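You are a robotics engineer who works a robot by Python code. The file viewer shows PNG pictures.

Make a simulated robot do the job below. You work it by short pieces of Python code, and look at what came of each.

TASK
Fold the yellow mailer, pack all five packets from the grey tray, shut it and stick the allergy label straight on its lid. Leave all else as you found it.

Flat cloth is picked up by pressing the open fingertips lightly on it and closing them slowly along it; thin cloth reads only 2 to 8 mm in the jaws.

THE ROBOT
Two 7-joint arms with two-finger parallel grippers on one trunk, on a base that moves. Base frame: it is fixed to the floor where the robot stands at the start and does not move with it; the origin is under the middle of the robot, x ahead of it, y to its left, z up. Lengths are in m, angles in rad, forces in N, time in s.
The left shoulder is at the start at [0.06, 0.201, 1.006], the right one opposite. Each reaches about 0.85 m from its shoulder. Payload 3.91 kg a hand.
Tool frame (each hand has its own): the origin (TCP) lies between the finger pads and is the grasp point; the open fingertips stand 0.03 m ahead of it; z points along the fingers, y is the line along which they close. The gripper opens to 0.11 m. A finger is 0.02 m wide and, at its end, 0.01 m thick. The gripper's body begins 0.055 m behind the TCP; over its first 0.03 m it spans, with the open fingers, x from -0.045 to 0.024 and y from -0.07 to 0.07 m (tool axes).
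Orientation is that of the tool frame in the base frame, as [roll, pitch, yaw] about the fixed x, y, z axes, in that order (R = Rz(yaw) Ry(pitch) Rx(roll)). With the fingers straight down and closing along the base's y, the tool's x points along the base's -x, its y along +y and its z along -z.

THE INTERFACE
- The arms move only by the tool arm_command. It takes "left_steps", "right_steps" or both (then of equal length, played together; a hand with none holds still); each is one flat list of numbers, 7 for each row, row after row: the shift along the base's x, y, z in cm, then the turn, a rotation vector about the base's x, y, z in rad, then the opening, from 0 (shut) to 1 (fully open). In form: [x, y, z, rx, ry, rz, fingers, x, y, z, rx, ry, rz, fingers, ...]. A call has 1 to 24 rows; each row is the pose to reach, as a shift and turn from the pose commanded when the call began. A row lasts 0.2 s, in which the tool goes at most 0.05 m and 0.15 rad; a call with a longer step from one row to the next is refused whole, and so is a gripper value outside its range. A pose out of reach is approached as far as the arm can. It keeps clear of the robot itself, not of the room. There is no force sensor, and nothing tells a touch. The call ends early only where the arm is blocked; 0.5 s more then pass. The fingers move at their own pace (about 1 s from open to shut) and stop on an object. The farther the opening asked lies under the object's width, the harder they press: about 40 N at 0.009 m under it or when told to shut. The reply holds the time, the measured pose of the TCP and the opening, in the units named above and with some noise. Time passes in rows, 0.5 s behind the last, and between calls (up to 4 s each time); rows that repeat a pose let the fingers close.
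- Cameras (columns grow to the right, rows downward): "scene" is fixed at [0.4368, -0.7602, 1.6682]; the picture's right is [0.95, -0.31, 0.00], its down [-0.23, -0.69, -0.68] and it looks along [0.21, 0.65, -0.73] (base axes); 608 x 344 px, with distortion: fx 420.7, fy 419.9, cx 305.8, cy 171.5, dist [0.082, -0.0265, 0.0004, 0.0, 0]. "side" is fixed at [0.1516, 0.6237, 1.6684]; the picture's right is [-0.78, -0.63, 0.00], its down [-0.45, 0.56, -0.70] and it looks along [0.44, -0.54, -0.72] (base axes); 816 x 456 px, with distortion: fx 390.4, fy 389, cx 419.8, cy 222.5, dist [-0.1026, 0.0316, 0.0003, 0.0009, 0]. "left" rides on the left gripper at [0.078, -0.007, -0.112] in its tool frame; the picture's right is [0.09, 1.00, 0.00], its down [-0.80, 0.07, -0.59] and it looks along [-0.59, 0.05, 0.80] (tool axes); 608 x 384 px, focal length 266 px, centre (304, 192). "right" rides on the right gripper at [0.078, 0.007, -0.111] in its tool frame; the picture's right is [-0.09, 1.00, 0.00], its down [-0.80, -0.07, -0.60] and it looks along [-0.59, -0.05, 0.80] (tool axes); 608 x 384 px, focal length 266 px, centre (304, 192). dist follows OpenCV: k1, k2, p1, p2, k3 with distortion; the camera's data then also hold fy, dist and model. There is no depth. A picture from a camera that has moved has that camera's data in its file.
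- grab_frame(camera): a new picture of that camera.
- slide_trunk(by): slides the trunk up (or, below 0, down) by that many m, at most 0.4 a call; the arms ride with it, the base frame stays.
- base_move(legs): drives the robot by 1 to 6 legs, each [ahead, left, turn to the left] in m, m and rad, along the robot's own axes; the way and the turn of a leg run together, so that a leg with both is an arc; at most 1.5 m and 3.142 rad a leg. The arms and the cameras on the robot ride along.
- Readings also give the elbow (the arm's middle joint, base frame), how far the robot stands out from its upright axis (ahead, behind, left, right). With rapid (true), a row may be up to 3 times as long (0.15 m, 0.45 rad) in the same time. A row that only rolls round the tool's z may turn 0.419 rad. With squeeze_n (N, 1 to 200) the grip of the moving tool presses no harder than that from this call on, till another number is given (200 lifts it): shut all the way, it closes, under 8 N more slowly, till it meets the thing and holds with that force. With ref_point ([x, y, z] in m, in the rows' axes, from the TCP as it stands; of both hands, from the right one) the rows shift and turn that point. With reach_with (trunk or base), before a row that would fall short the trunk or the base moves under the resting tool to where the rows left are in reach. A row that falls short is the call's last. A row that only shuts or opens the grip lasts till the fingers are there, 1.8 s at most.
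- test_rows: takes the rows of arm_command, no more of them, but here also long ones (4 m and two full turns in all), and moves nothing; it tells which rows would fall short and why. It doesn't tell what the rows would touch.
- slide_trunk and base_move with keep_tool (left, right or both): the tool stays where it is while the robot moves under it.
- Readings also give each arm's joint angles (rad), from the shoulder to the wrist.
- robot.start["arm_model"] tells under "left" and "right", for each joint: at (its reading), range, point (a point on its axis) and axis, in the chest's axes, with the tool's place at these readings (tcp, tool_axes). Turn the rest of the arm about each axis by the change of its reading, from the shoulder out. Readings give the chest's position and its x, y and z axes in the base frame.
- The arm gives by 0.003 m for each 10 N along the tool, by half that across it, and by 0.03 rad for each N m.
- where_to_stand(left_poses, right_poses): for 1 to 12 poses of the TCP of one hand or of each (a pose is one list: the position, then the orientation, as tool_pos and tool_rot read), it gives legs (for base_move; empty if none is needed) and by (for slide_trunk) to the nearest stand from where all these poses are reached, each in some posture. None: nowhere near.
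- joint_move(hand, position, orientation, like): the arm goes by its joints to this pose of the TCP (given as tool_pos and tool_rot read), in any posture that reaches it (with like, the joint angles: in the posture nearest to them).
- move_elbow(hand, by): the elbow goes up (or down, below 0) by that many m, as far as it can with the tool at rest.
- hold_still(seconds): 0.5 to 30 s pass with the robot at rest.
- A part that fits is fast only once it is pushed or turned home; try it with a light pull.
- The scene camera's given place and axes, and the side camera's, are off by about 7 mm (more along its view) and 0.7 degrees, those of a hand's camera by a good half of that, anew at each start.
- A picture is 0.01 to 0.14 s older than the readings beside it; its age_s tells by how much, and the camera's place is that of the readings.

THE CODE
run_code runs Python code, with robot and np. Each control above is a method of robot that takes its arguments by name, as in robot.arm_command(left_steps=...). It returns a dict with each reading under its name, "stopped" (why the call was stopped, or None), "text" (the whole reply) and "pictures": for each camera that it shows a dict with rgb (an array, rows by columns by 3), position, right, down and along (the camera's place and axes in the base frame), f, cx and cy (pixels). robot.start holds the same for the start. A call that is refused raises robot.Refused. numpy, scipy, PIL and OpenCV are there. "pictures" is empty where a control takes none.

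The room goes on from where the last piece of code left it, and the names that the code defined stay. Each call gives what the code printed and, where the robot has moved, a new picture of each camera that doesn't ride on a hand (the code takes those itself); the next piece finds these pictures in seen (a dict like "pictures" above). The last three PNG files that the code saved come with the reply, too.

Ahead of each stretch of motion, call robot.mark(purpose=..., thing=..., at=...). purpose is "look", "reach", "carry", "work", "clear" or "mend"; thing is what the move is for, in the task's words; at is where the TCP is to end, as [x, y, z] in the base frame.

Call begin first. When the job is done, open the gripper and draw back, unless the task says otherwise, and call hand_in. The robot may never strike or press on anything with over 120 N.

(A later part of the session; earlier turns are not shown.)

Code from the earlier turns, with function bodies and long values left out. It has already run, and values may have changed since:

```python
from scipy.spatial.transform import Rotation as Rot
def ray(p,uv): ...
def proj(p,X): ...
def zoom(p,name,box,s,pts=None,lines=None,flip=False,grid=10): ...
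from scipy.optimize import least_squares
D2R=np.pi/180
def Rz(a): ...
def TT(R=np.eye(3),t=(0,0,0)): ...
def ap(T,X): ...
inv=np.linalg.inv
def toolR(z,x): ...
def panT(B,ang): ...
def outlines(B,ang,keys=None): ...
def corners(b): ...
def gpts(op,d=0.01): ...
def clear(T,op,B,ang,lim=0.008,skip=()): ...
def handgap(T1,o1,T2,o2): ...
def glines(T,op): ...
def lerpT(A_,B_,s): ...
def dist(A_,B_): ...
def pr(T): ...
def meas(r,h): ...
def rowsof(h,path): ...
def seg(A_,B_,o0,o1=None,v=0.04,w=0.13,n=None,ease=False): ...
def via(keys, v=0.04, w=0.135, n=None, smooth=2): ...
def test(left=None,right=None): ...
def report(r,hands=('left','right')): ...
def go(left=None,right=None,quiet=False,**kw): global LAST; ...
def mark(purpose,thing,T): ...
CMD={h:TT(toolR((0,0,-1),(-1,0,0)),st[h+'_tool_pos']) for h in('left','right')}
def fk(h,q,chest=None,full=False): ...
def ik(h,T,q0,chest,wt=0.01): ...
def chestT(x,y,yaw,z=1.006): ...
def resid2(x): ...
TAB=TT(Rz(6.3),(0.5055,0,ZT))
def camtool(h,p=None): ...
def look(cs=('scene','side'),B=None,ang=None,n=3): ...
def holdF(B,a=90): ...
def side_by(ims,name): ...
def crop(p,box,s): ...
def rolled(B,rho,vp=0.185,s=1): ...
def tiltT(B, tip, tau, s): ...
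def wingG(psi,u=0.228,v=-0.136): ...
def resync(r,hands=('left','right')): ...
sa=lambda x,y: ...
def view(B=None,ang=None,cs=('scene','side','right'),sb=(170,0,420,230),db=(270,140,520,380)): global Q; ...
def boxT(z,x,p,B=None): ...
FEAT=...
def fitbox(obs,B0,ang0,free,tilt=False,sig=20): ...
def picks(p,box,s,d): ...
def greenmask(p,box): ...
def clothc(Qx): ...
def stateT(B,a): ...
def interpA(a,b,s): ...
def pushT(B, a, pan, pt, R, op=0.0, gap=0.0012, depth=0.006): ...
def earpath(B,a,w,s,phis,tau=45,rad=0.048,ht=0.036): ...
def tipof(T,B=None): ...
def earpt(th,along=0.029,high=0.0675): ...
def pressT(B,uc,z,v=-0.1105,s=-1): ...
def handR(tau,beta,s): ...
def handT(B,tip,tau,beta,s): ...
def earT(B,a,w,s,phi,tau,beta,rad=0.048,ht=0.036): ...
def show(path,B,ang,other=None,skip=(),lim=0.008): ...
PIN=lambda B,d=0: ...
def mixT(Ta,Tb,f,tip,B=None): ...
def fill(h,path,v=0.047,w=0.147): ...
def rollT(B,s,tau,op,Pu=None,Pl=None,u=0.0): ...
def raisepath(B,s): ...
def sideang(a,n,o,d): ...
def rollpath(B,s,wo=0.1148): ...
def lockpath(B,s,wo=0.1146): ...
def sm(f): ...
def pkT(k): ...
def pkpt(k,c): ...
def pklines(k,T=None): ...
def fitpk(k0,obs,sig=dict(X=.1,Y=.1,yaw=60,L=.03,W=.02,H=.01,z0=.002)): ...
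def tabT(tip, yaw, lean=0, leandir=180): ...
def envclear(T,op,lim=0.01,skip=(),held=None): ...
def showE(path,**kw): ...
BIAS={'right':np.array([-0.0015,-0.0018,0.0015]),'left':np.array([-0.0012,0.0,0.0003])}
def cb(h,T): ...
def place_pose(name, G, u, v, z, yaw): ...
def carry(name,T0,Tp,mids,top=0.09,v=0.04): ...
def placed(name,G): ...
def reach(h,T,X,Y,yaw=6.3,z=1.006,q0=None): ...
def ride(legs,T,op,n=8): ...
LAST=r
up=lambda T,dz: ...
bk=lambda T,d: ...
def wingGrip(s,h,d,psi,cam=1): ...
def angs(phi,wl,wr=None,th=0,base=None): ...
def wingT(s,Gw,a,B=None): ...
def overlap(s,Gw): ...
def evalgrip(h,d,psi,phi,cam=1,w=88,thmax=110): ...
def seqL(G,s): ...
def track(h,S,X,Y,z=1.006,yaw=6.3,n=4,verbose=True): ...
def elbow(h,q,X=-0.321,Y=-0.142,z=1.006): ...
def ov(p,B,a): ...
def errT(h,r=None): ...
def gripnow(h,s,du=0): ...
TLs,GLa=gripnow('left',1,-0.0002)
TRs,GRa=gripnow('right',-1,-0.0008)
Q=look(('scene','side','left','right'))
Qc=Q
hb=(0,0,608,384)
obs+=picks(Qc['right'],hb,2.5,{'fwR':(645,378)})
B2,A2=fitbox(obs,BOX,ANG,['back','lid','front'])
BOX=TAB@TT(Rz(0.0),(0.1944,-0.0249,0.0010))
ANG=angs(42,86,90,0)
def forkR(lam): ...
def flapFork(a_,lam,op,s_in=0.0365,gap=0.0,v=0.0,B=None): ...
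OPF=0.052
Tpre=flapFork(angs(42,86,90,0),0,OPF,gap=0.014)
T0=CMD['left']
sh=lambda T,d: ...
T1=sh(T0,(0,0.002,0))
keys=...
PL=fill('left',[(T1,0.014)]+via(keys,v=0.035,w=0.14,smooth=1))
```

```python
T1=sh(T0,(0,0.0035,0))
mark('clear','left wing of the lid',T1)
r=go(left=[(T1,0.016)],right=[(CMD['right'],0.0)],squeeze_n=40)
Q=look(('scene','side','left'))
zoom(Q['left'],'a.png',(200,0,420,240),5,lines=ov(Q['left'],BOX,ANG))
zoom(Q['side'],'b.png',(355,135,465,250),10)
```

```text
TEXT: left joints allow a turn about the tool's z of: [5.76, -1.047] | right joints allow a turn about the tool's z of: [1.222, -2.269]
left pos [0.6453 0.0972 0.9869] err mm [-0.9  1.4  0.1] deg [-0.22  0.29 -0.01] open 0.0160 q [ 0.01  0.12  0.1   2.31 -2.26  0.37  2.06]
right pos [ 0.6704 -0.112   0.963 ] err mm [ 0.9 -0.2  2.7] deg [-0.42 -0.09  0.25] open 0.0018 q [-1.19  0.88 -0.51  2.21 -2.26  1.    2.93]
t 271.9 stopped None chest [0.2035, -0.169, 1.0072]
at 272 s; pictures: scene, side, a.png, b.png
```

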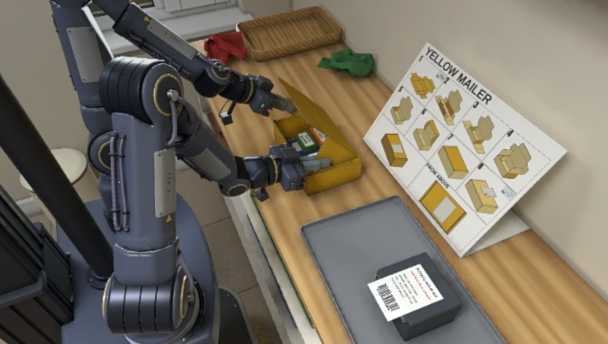

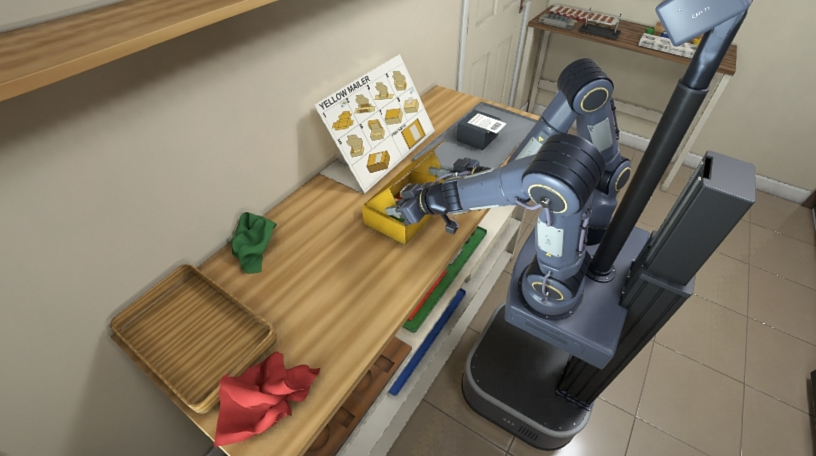

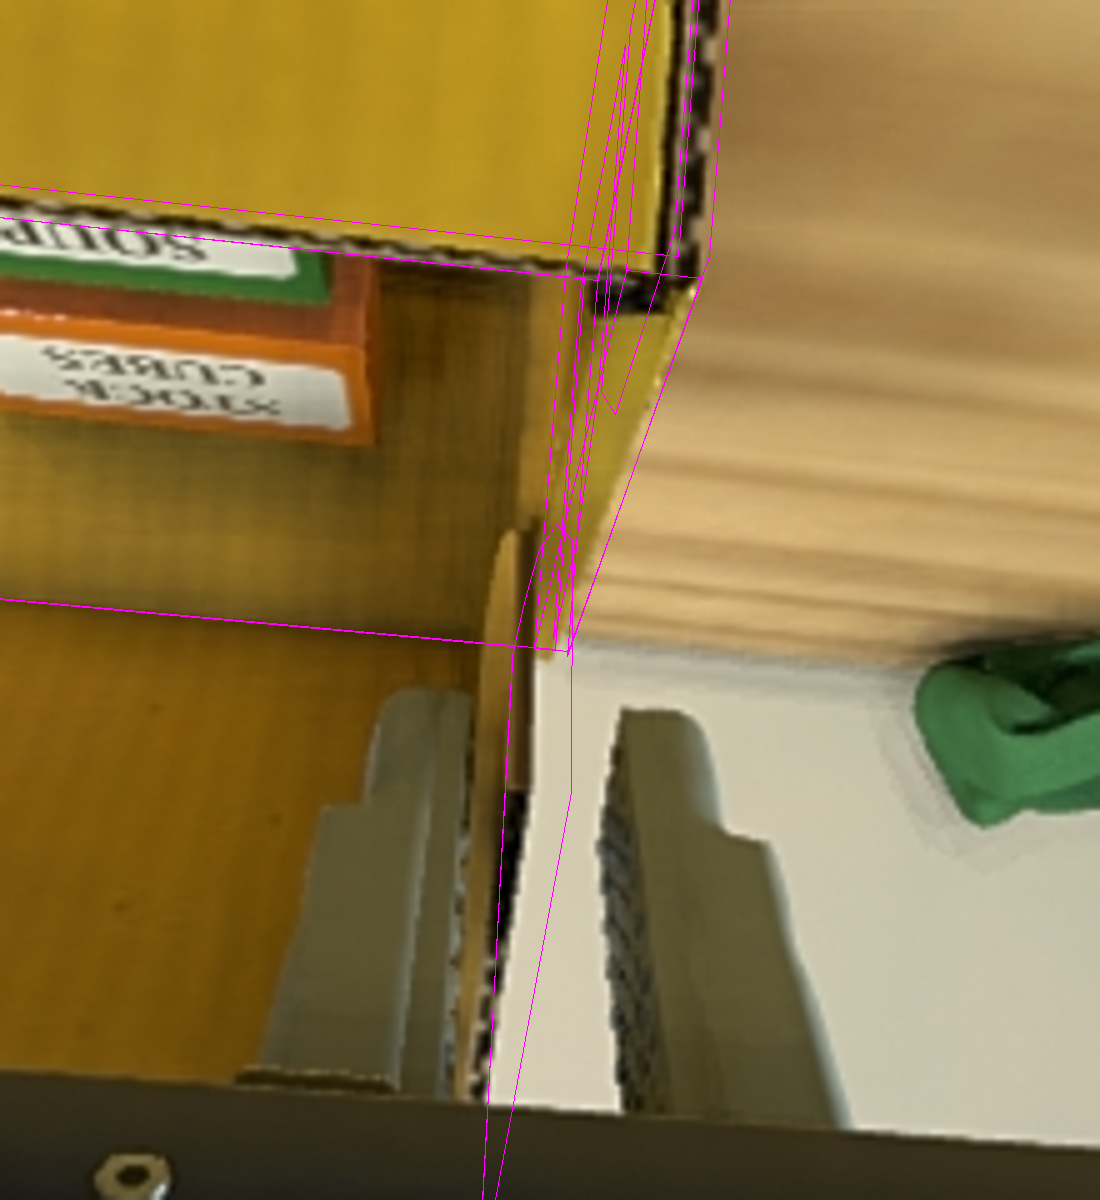

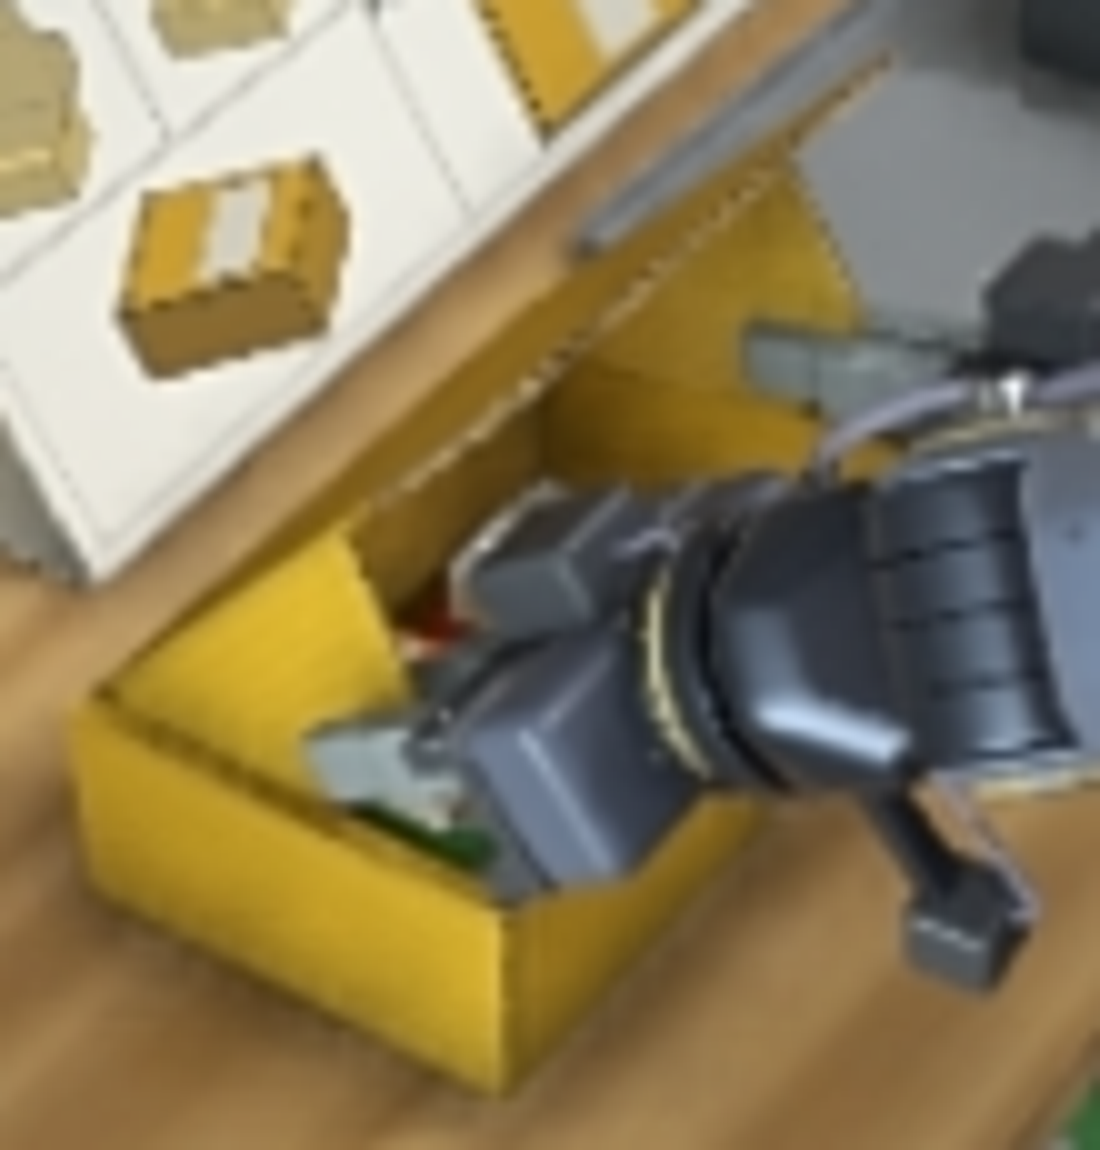

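```python
T1=CMD['left']; T1i=sh(T1,(0,-0.002,0))
keys=[(T1,0.016),(bk(T1i,0.025),0.016),(bk(T1i,0.05),0.016),(sh(bk(T1,0.064),(0,0.028,0.004)),0.02),(tabT((0.125,0.145,0.19),150,35,165),0.03),(tabT((0.135,0.12,0.245),118,15,150),0.042),(tabT((0.160,0.03,0.253),94,2,150),OPF),(Tpre,OPF)]
PL=fill('left',via(keys,v=0.028,w=0.14,smooth=1))
TRh=TT(t=(-0.0012,0.0005,-0.0022))@CMD['right']
PR=[(lerpT(CMD['right'],TRh,min(1,(i+1)/3)),0.0) for i in range(len(PL))]
print(len(PL),[tipof(T,TAB) for T,o in PL[:5]]); print(min([min(list(envclear(T,o,lim=0.03).values())+[30]) for T,o in PL[3:]])); print(test(left=PL,right=PR))
mark('reach','tuck flap of the yellow mailer',Tpre)
r=go(left=PL,right=PR)
Q=look(('scene','side','left','right'))
zoom(Q['left'],'a.png',hb,2.5,lines=ov(Q['left'],BOX,ANG))
zoom(Q['side'],'b.png',(345,125,475,260),8,lines=outlines(BOX,ANG))
zoom(Q['scene'],'c.png',(255,60,385,205),8,lines=outlines(BOX,ANG))
```

```text
18 [array([0.1526, 0.078 , 0.1258]), array([0.1326, 0.0844, 0.1413]), array([0.1238, 0.1072, 0.1522]), array([0.1239, 0.1175, 0.1619]), array([0.1244, 0.1261, 0.1708])]
13.7
every row is in reach
TEXT: left joints allow a turn about the tool's z of: [1.92, -4.014] | right joints allow a turn about the tool's z of: [1.222, -2.618]
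left pos [ 0.6902 -0.0042  1.1081] err mm [-1.5  0.3 -0.7] deg [0.03 0.21 0.07] open 0.0521 q [-0.65  0.56 -0.42  1.14 -0.12  1.58 -1.29]
right pos [ 0.668  -0.1114  0.9605] err mm [-0.3 -0.1  2.4] deg [-0.25 -0.76 -0.04] open 0.0018 q [-1.12  0.87 -0.42  2.21 -2.25  1.08  2.89]
t 276.2 stopped None chest [0.203, -0.1695, 1.0061]
at 276 s; pictures: scene, side, a.png, b.png, c.png
```

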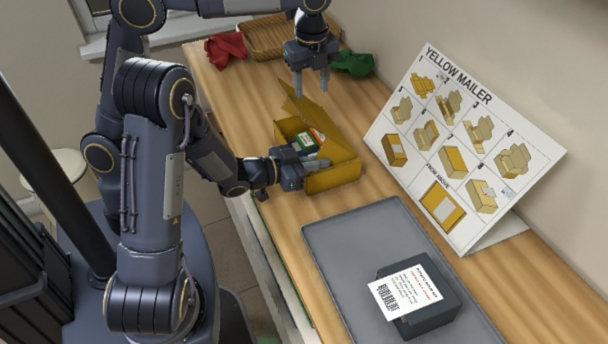

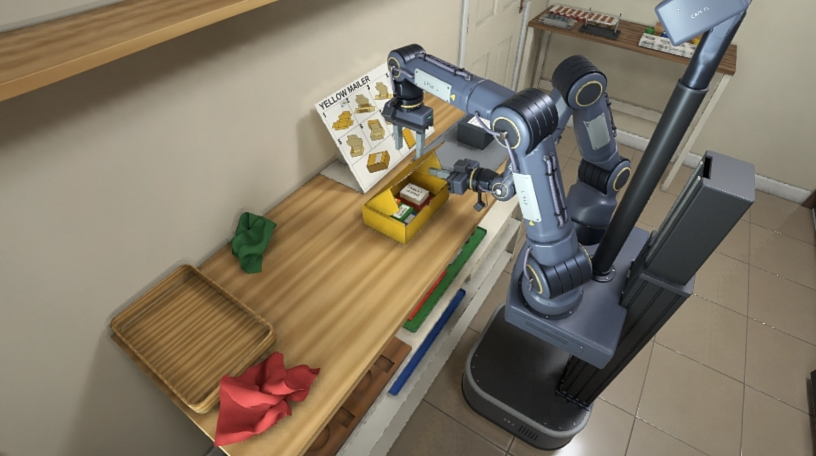

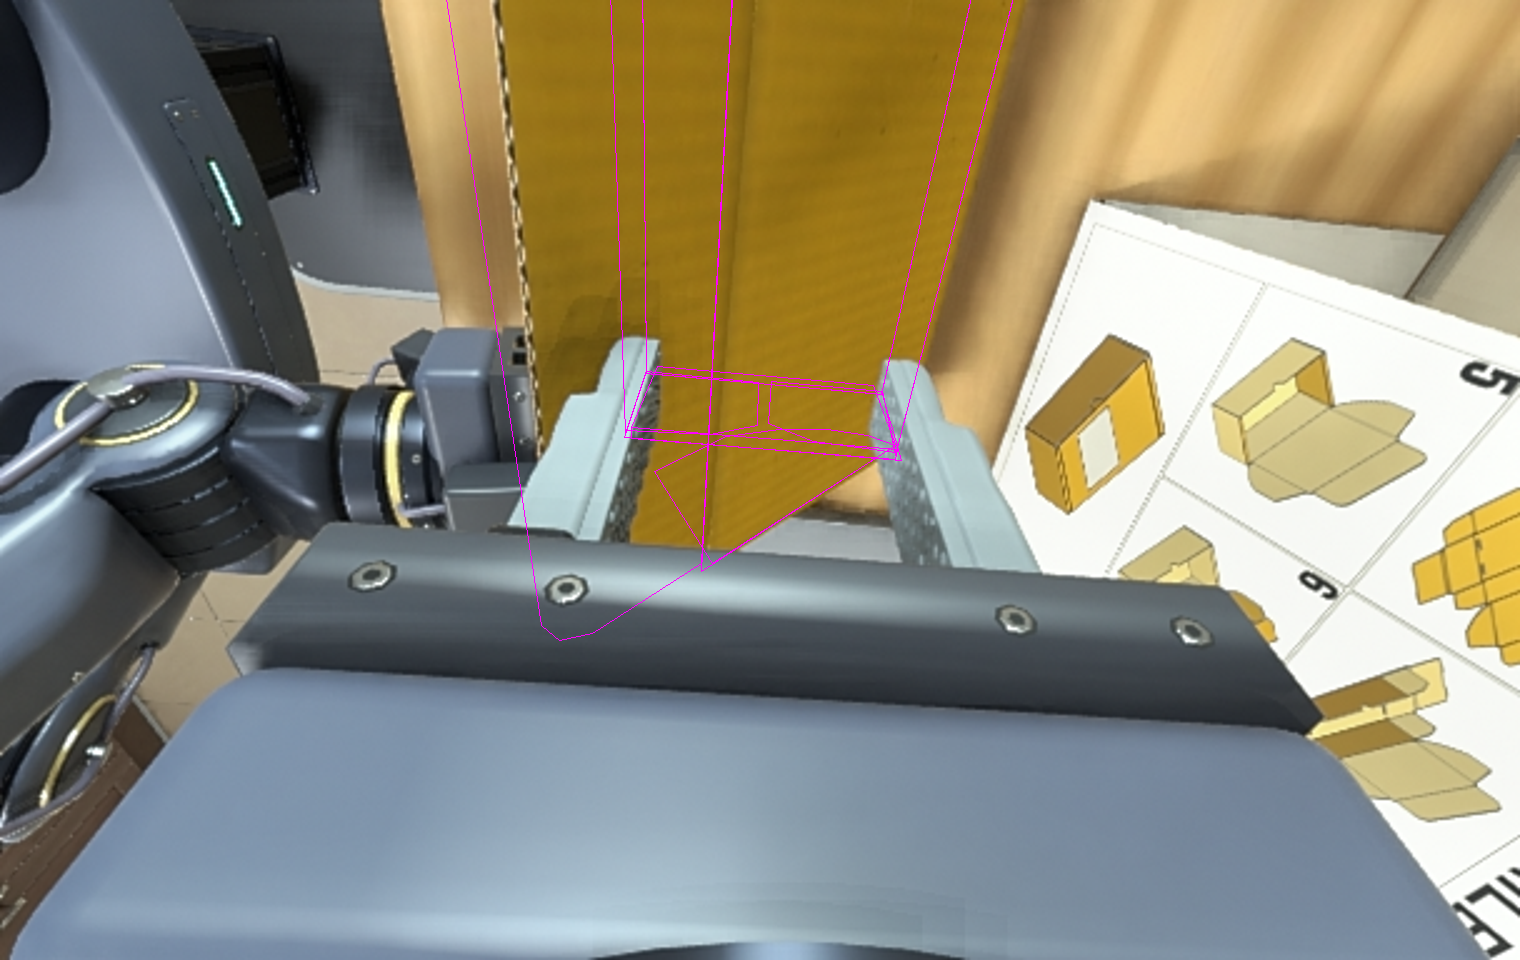

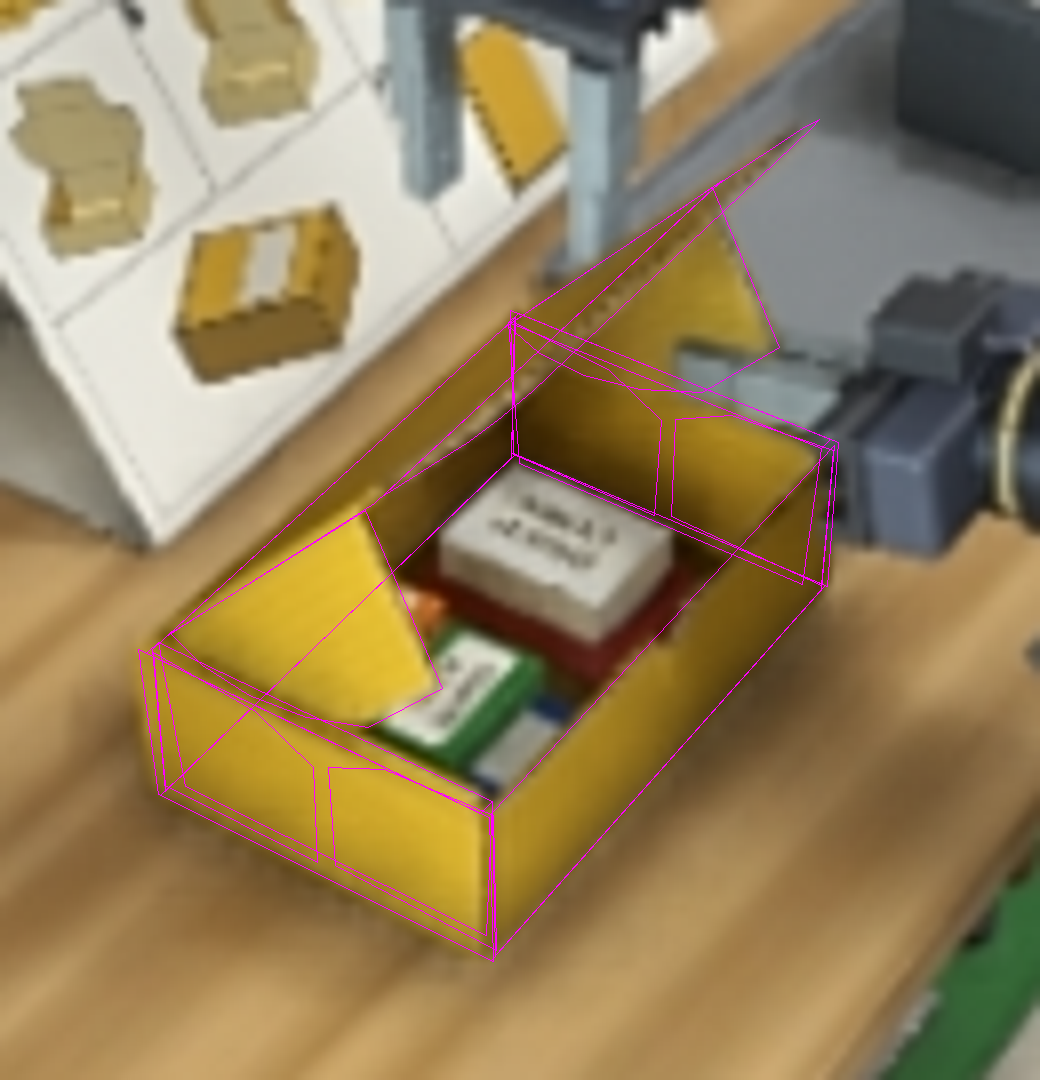

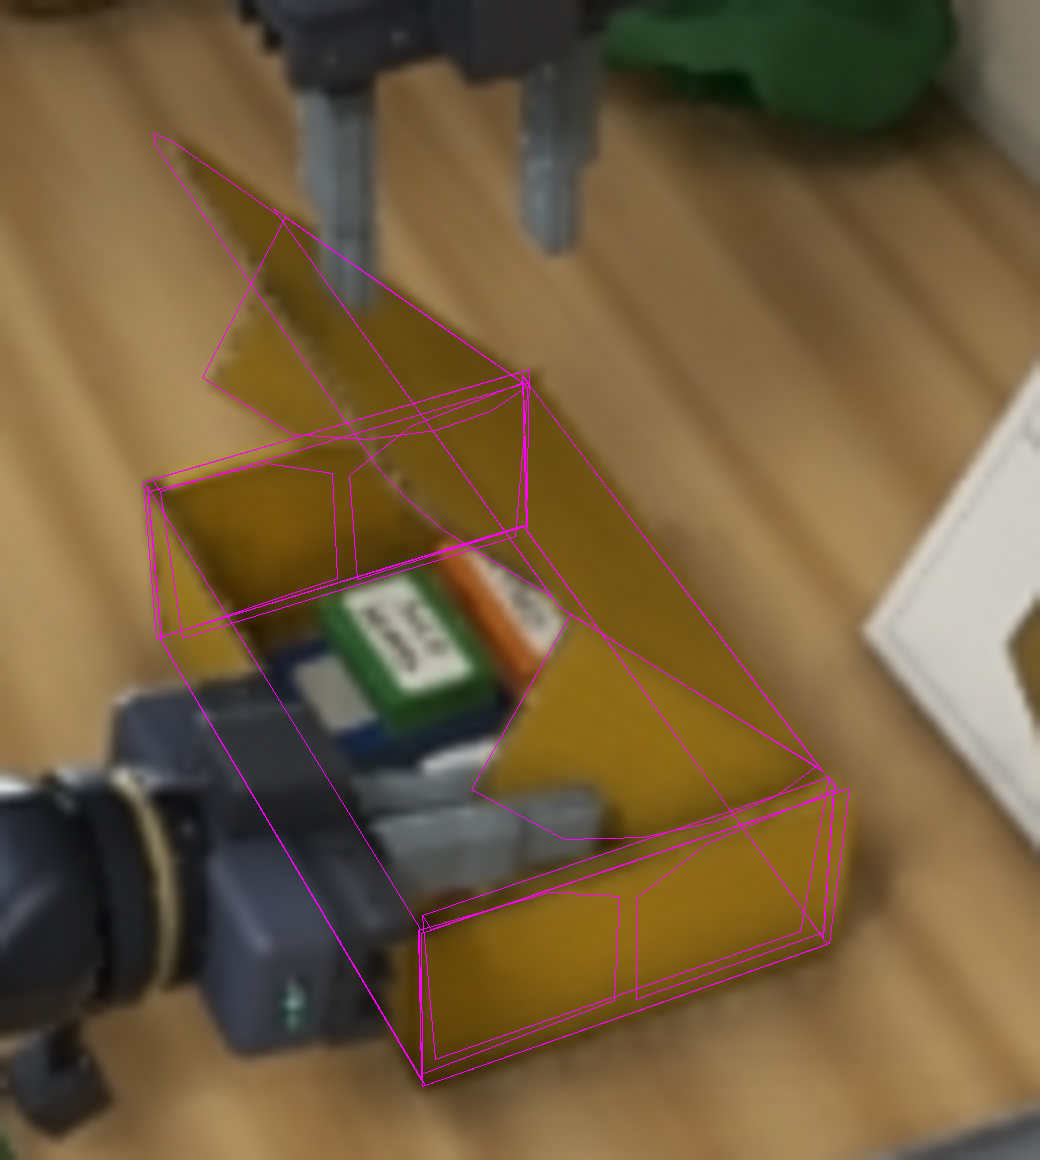

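```python
Qd=Q
def linefit(pobs,lobs,B0,a0_,free,extra=True):
    # lobs: (picture, panel, (x0,y0),(x1,y1), uv); the flap's free edge is given by x='tip'
    def un(x):
        B=B0@TT(Rot.from_rotvec(x[3:6]).as_matrix(),x[:3]); a=dict(a0_)
        for k,v in zip(free,x[7:]): a[k]=a0_.get(k,0)+v/D2R
        return B,a,0.35+x[6]
    def r_(x):
        B,a,xt=un(x); T=panT(B,a); r=[]
        for p,k,uv in pobs:
            pn,u,v=FEAT[k] if isinstance(k,str) else k; r+=list((proj(p,ap(T[pn],(u,v,0)))[0]-uv)/0.7)
        for p,pn,P0,P1,uv in lobs:
            P0,P1=[ap(T[pn],(xt if P[0]=='tip' else P[0],P[1],P[2] if len(P)>2 else 0)) for P in (P0,P1)]
            d=np.ravel(ray(p,np.array(uv,float))[-1] if isinstance(ray(p,np.array(uv,float)),tuple) else ray(p,np.array(uv,float))); d=d/np.linalg.norm(d)
            nrm=np.cross(P0-p['position'],P1-p['position']); nrm/=np.linalg.norm(nrm); r.append(nrm@d*p['f']/0.7)
        return np.r_[r,x[:6]/[.05,.05,.001,.008,.008,.5],x[6]/0.003,x[7:]/(np.array([2 if k in('back','front') else 30 for k in free])*D2R)]
    s=least_squares(r_,np.zeros(7+len(free)),loss='soft_l1',x_scale=np.r_[[.01]*3,[.1]*3,.01,[.1]*len(free)]); B,a,xt=un(s.x)
    print('pose',(inv(TAB)@B)[:3,3].round(4),(Rot.from_matrix((inv(TAB)@B)[:3,:3]).as_euler('xyz')/D2R).round(1),{k:round(float(a[k]),1) for k in free},'flap',round(xt-0.283,4))
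    n=2*len(pobs); print(np.linalg.norm(s.fun[:n].reshape(-1,2)*0.7,axis=1).round(1),(s.fun[n:n+len(lobs)]*0.7).round(1)); return B,a
zoom(Q['scene'],'a.png',(265,70,375,205),9)
zoom(Q['side'],'b.png',(355,135,465,250),10)
zoom(Q['left'],'c.png',(180,0,430,240),5)
```

```text
at 276 s; pictures: a.png, b.png, c.png
```

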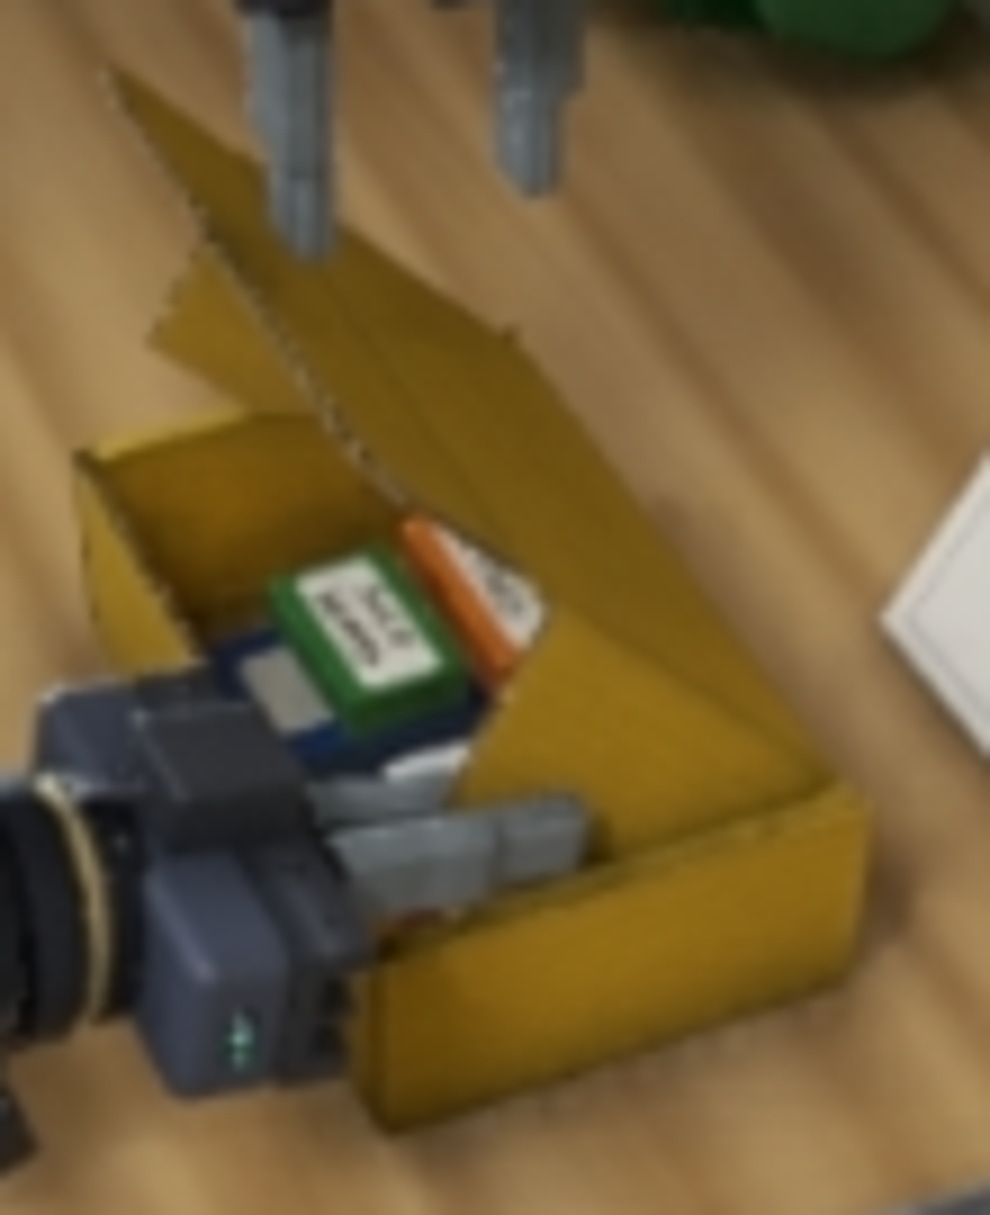

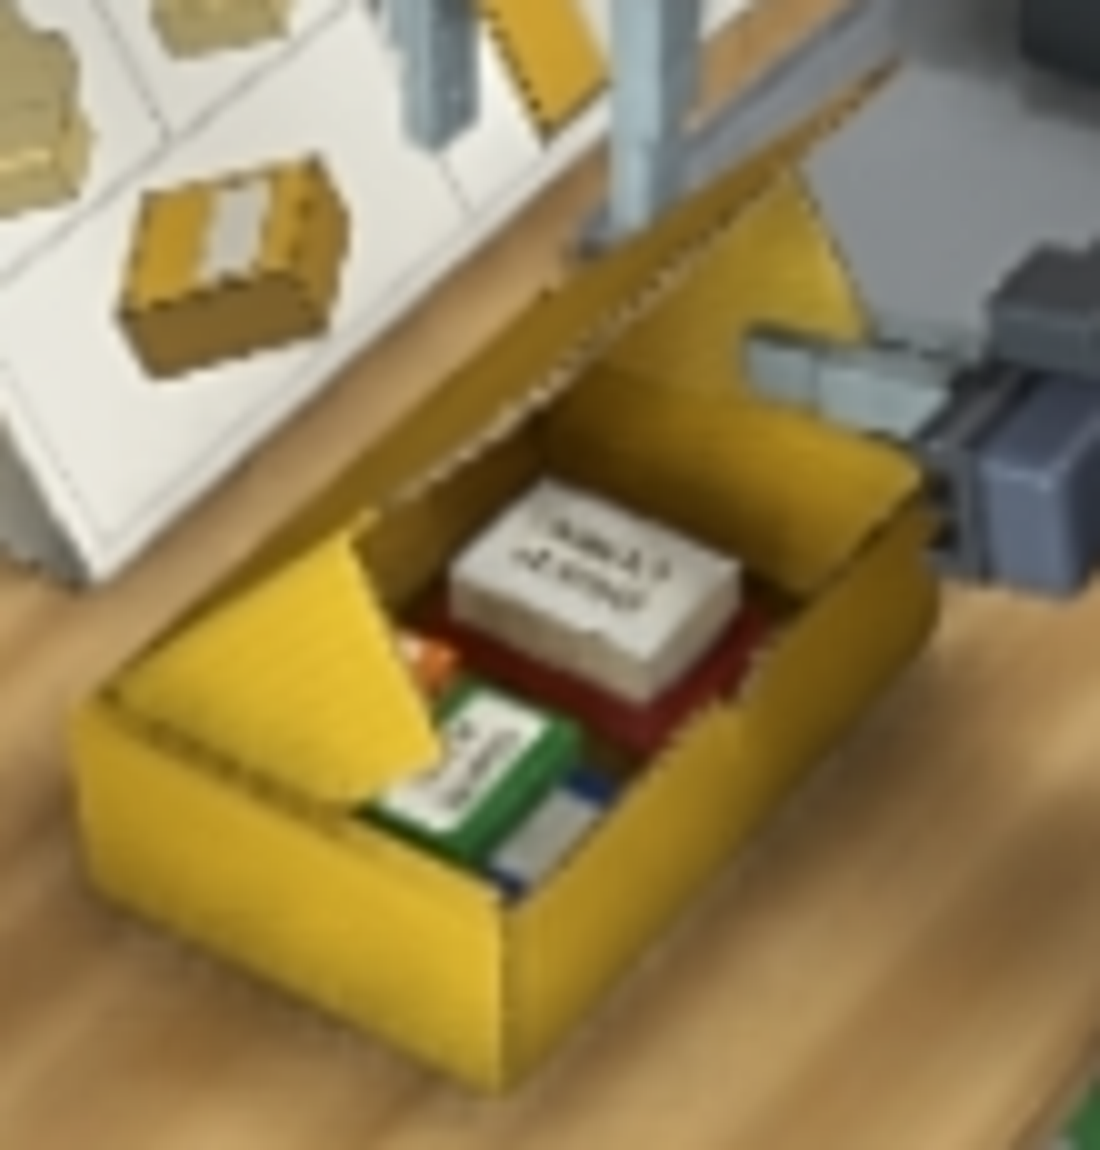

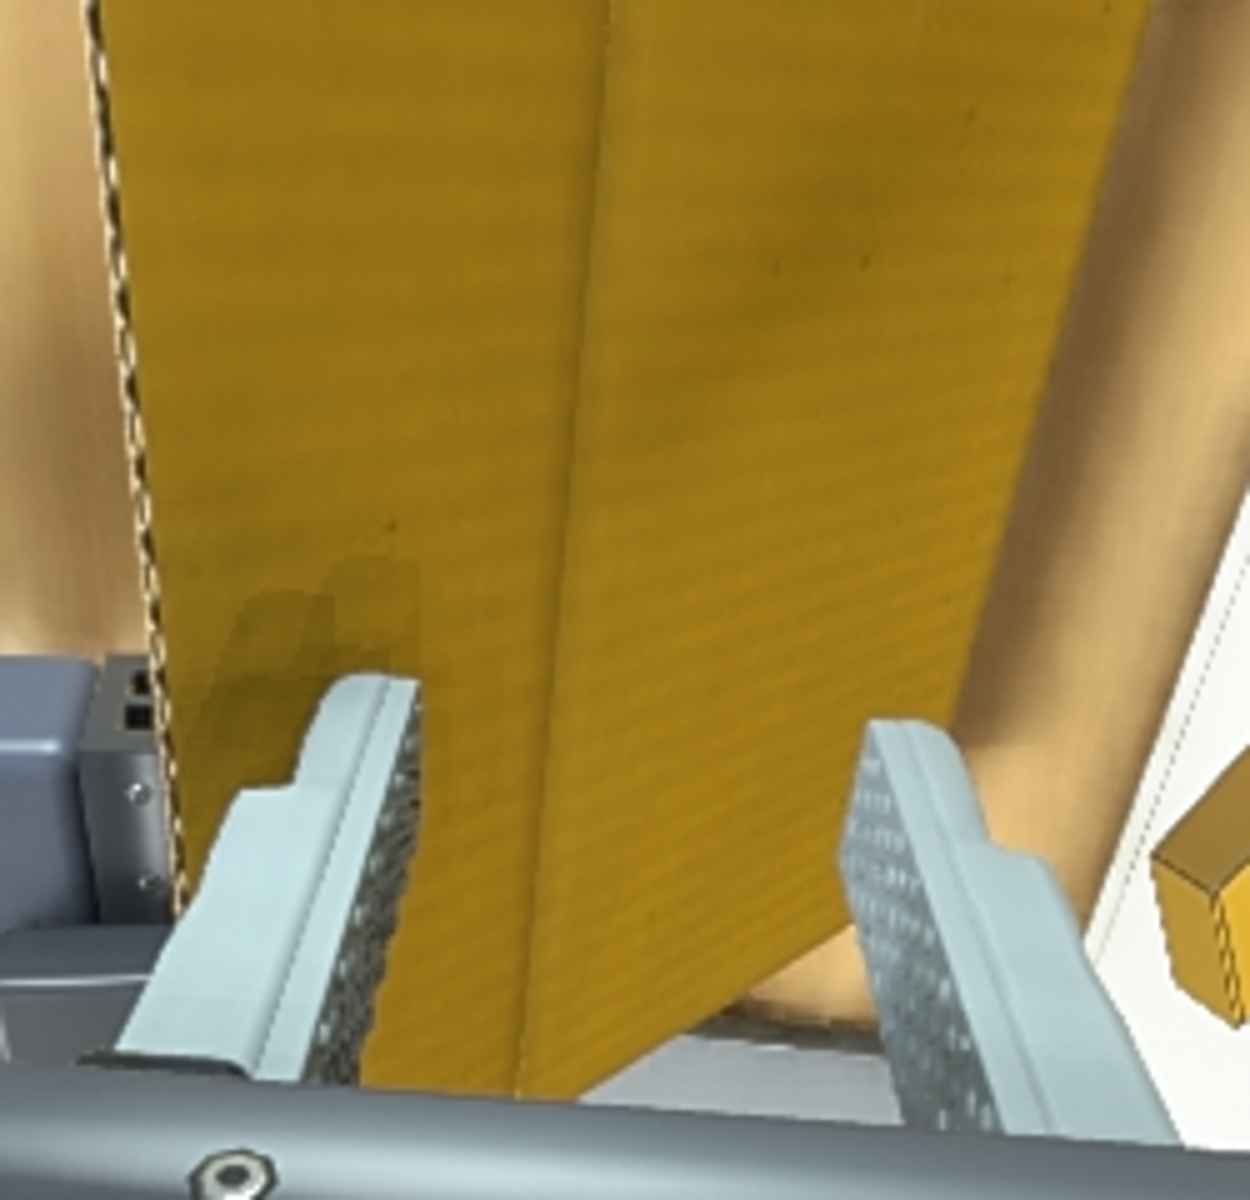

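```python
print(ray(Qd['left'],np.array([300.,200.])))
def uvz(box,s,x,y): return picks(Qd['left'],box,s,{'a':(x,y)})[0][2]
sb_=(265,70,375,205); db_=(355,135,465,250); lb_=(180,0,430,240)
pobs=picks(Qd['scene'],sb_,9,{'oBR':(868,795),('base',0.0725,-0.1135):(848,972),('base',-0.0725,-0.1135):(392,1133),'oFL':(78,453),'bwL':(512,328),'wingL':(148,340),('wingR',0.277,-0.103):(558,608)})
pobs+=picks(Qd['side'],db_,10,{'oBL':(72,712),('base',0.0725,0.1135):(88,885),('base',-0.0725,0.1135):(500,1096),'oFL':(502,915),('wingL',0.277,0.103):(350,537),'wingL':(440,752),('base',-0.0725,-0.1135):(932,632)})
pl=Qd['left']
lobs=[(pl,'lid',(0.283,-0.1,-0.0008),(0.283,0.1,-0.0008),uvz(lb_,5,*xy)) for xy in [(609,10),(566,520),(518,1095)]]
lobs+=[(pl,'tuck',('tip',-0.1),('tip',0.1),uvz(lb_,5,*xy)) for xy in [(93,10),(135,440),(179,890)]]
lobs+=[(pl,'lid',(0.143,-0.1,-0.0008),(0.143,0.1,-0.0008),uvz(lb_,5,*xy)) for xy in [(1148,10),(957,710)]]
lobs+=[(pl,'lid',(0.143,-0.103,0),(0.283,-0.103,0),uvz(lb_,5,*xy)) for xy in [(845,926),(582,1098)]]
lobs+=[(Qd['scene'],'tuck',('tip',-0.1),('tip',0.1),uvz(sb_,9,*xy)) for xy in [(148,135),(345,432)]]
lobs+=[(Qd['side'],'tuck',('tip',-0.1),('tip',0.1),uvz(db_,10,*xy)) for xy in [(435,475),(700,245)]]
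ANG=angs(42,89,90,0)
B2,A2=linefit(pobs,lobs,BOX,ANG,['back','lid','tuck'])
for B_,A_ in ((BOX,ANG),(B2,A2)): print('flap hinge in TAB',ap(inv(TAB)@panT(B_,A_)['lid'],[(0.283,0,0),(0.143,0,0)]).round(4))
M=lerpT(meas(LAST,'right'),camtool('right'),0.5); W=inv(panT(B2,A2)['wingR'])@M
print('tip in wing coords now',ap(W,(0,0,0.03)).round(4),'was',ap(GRa,(0,0,0.03)).round(4),(Rot.from_matrix(W[:3,:3]@GRa[:3,:3].T).as_rotvec()/D2R).round(1))
```

```text
(array([0.6759, 0.0718, 1.2211]), array([ 0.1029, -0.6076, -0.7875]))
pose [ 0.1968 -0.0254  0.0005] [-0.1 -0.  -0.8] {'back': 91.6, 'lid': 40.3, 'tuck': -0.6} flap 0.0638
[0.6 0.3 0.6 0.6 0.7 0.9 0.9 0.9 0.3 0.5 0.6 1.  0.6 0.2] [ 0.4  0.1 -0.1  0.6  0.1 -0.6 -0.3  0.2  0.2 -0.3 -0.2 -0.5  0.7 -0.2]
flap hinge in TAB [[ 0.1694 -0.0249  0.1765]
 [ 0.263  -0.0249  0.0724]]
flap hinge in TAB [[ 0.1726 -0.0248  0.176 ]
 [ 0.2662 -0.0262  0.072 ]]
tip in wing coords now [ 0.2171 -0.1509 -0.001 ] was [ 0.2152 -0.1489  0.    ] [ 0.6  0.2 -0.7]
at 276 s; pictures: none, as the robot has not moved
```

```python
e=(inv(TAB)@B2); BOX=TAB@TT(Rz(-0.7),(0.1962,-0.0254,0.0008)); ANG.update(back=91.6); ANG=angs(42,89,90,0)
BIAS['left']=errT('left'); print(BIAS['left'])
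OPF=0.051
ths=[(0,0.005),(2,0),(9,0),(18,0),(29,0),(41,0),(53,0),(65,0),(77,0),(88,0),(98,0),(106,0),(110,0)]
PL=[(cb('left',flapFork(angs(42,89,90,th),0,0.052,gap=g)),0.052) for th,g in ths]
print(test(left=PL))
mark('work','tuck flap of the yellow mailer',PL[-1][0])
r=go(left=PL); report(r,('right',))
OPF=0.052; ANG=angs(42,89,90,110)
Q=look(('scene','side','left','right'))
zoom(Q['left'],'a.png',hb,2.5,lines=ov(Q['left'],BOX,ANG))
zoom(Q['side'],'b.png',(345,125,475,260),8,lines=outlines(BOX,ANG))
zoom(Q['scene'],'c.png',(255,60,385,205),8,lines=outlines(BOX,ANG))
```

```text
[-0.0004  0.0006 -0.0012]
every row is in reach
TEXT: left joints allow a turn about the tool's z of: [1.92, -3.491]
left pos [ 0.6842 -0.0032  1.0363] err mm [-3.6  2.6  1.4] deg [ 0.27  0.75 -0.14] open 0.0526 q [-0.62  0.57 -0.4   1.36 -0.13  1.36 -1.28]
t 279.2 stopped None chest [0.2026, -0.1693, 1.0061]
right pos [ 0.6691 -0.1124  0.9589] err mm [ 0.8 -1.1  0.8] deg [-0.65 -0.76 -0.29] open 0.0018 q [-1.12  0.87 -0.42  2.2  -2.24  1.08  2.88]
t 279.2 stopped None chest [0.2026, -0.1693, 1.0061]
at 279 s; pictures: scene, side, a.png, b.png, c.png
```

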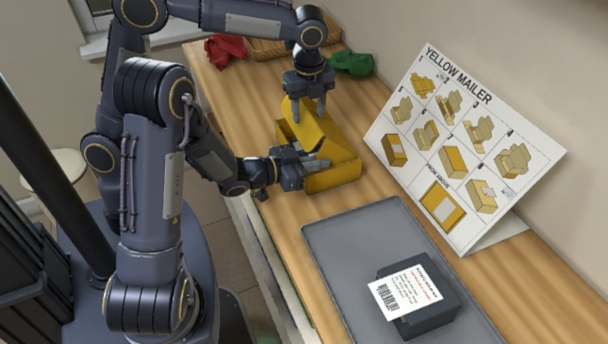

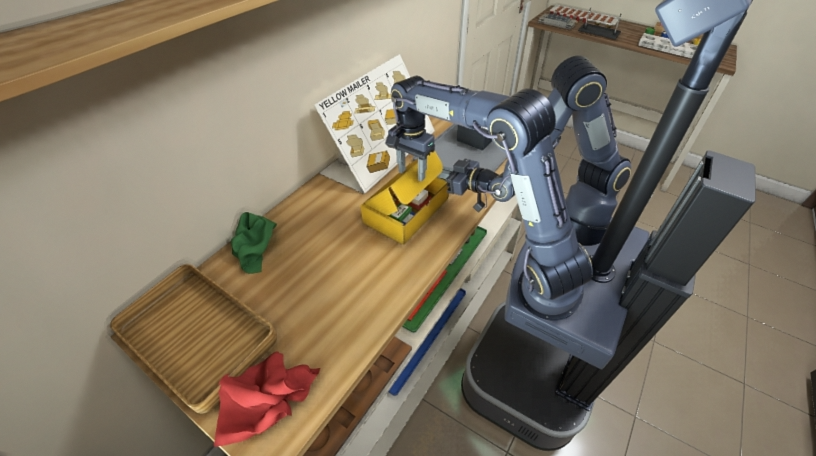

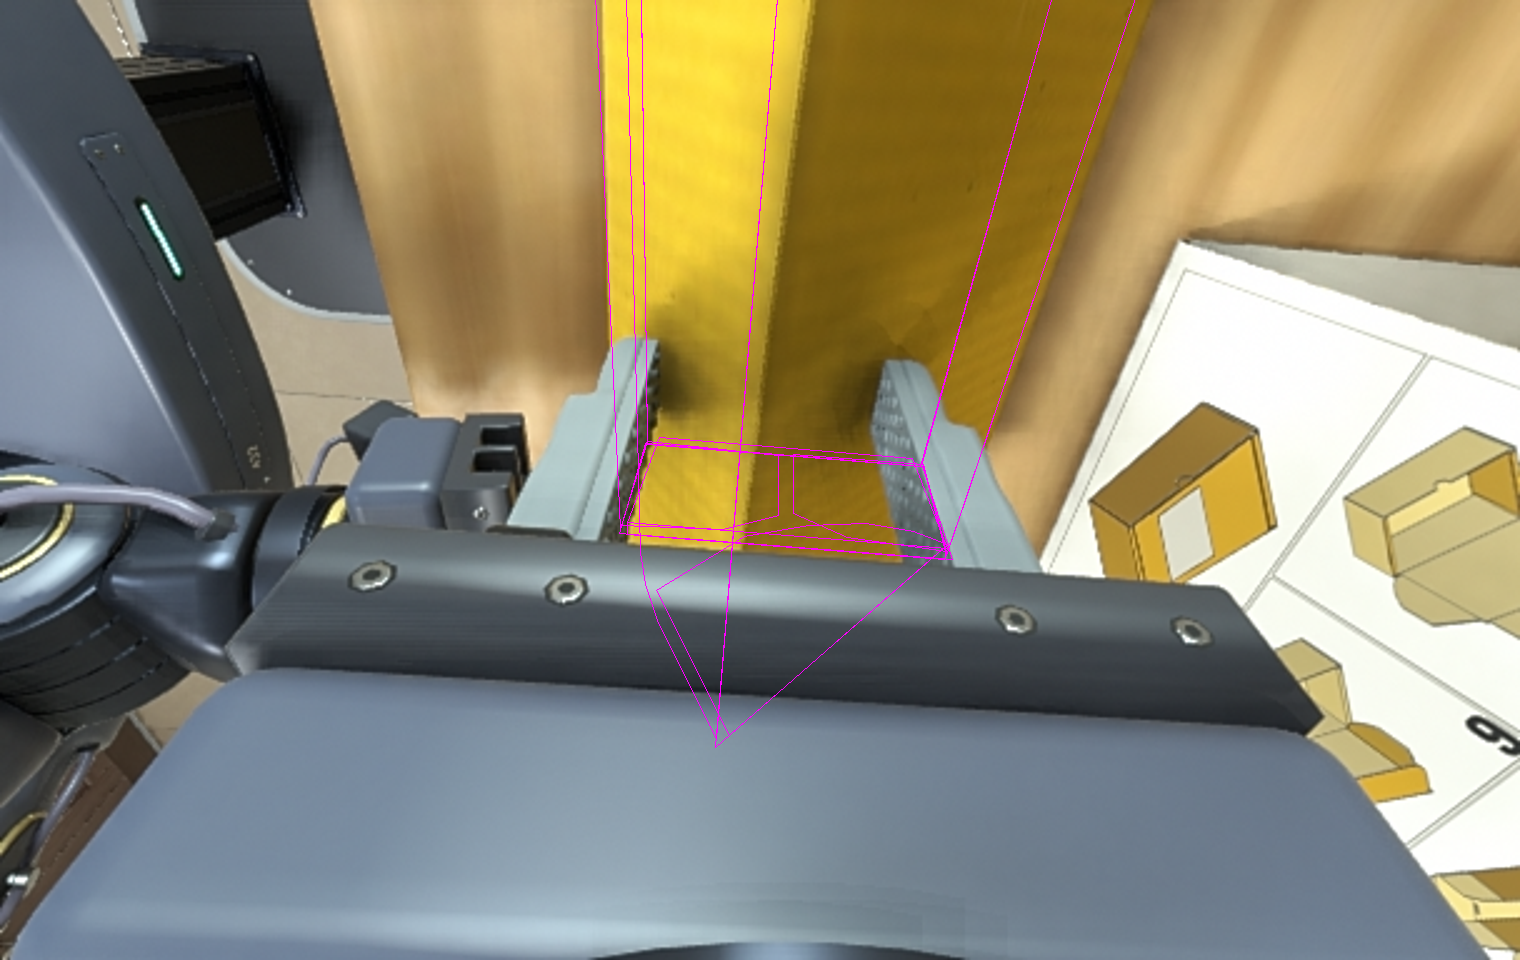

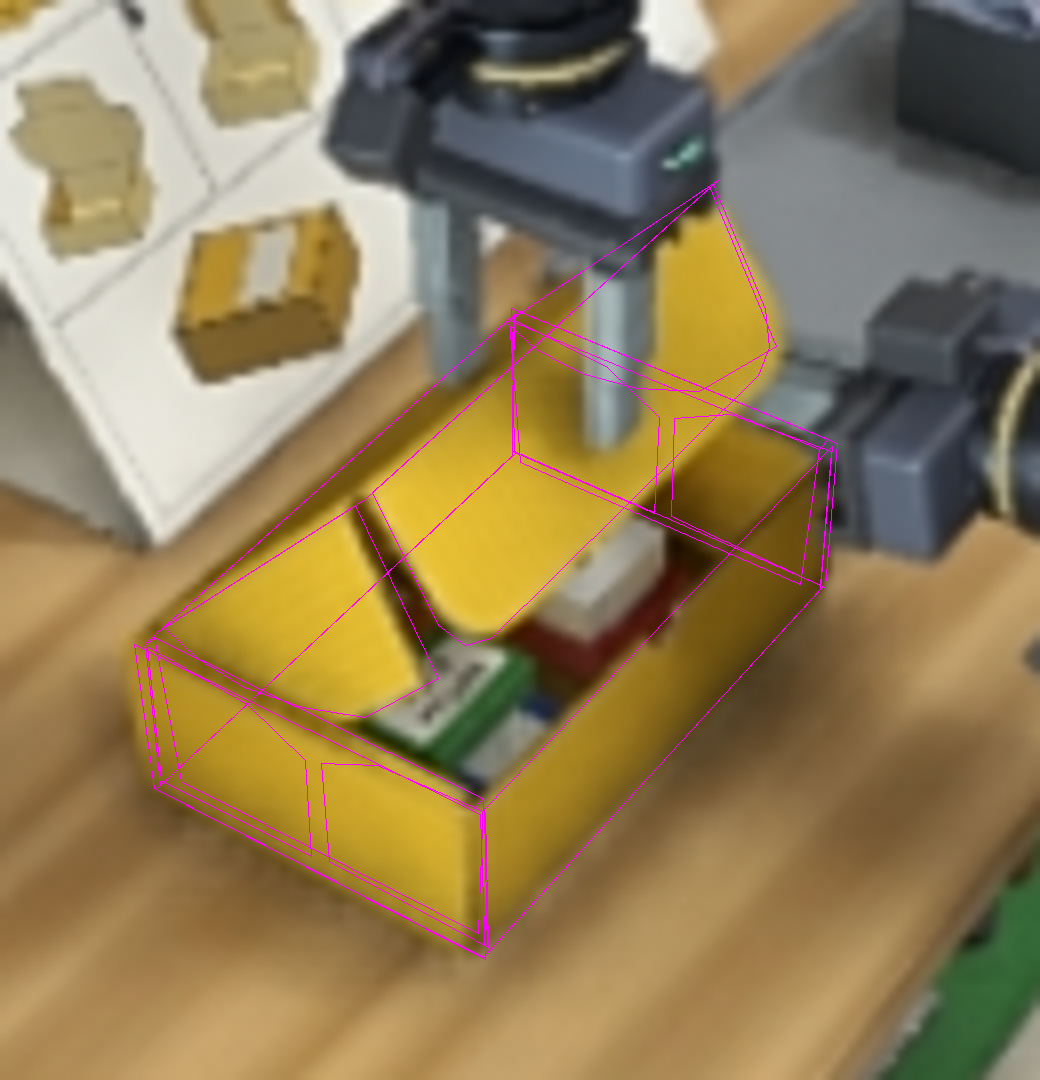

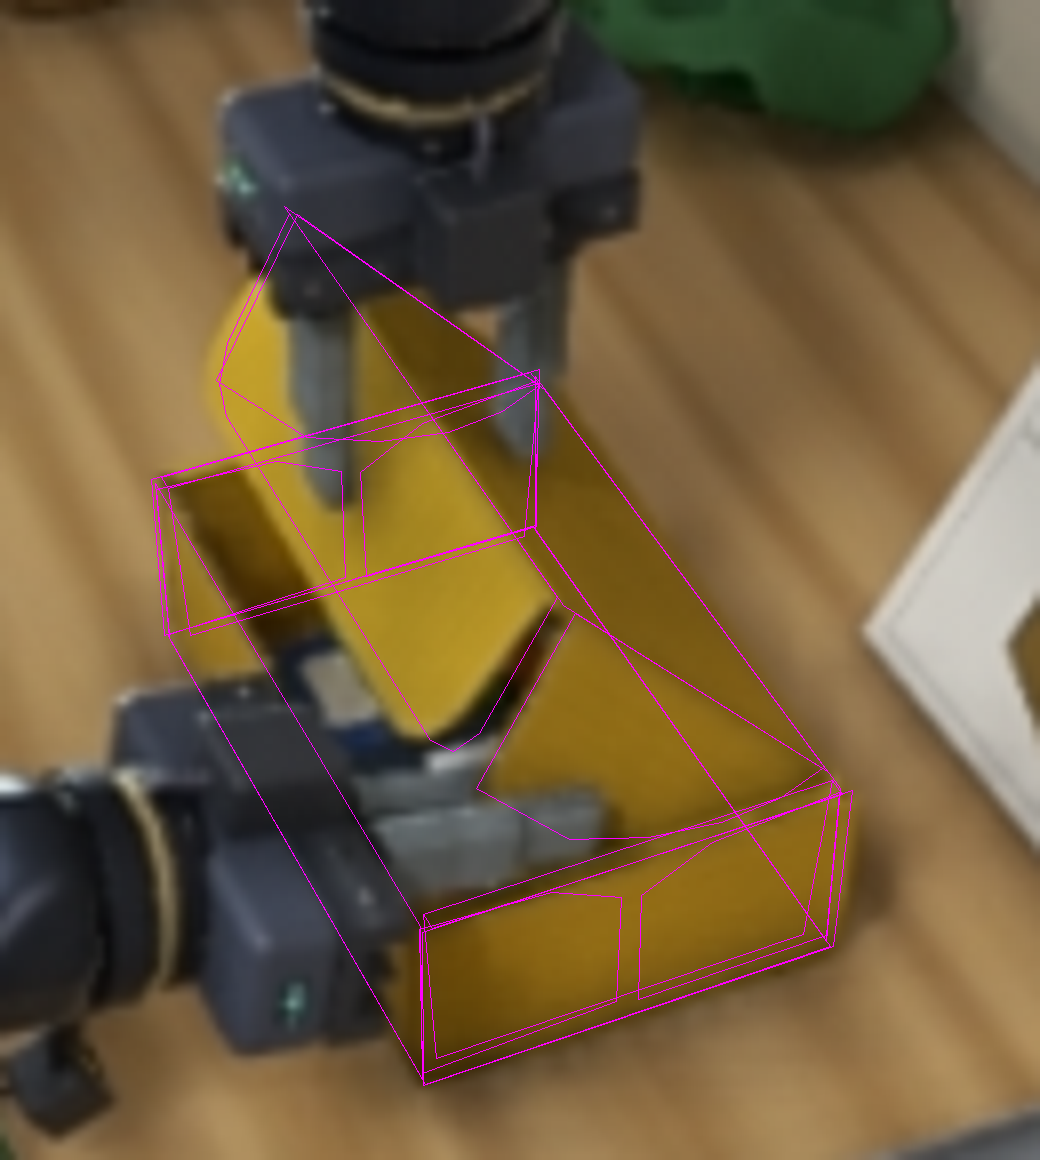

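```python
Qe=Q
zoom(Q['scene'],'a.png',(265,70,375,205),9)
zoom(Q['side'],'b.png',(355,135,465,250),10)
zoom(Q['right'],'c.png',hb,2.5,lines=ov(Q['right'],BOX,ANG))
```

```text
at 279 s; pictures: a.png, b.png, c.png
```

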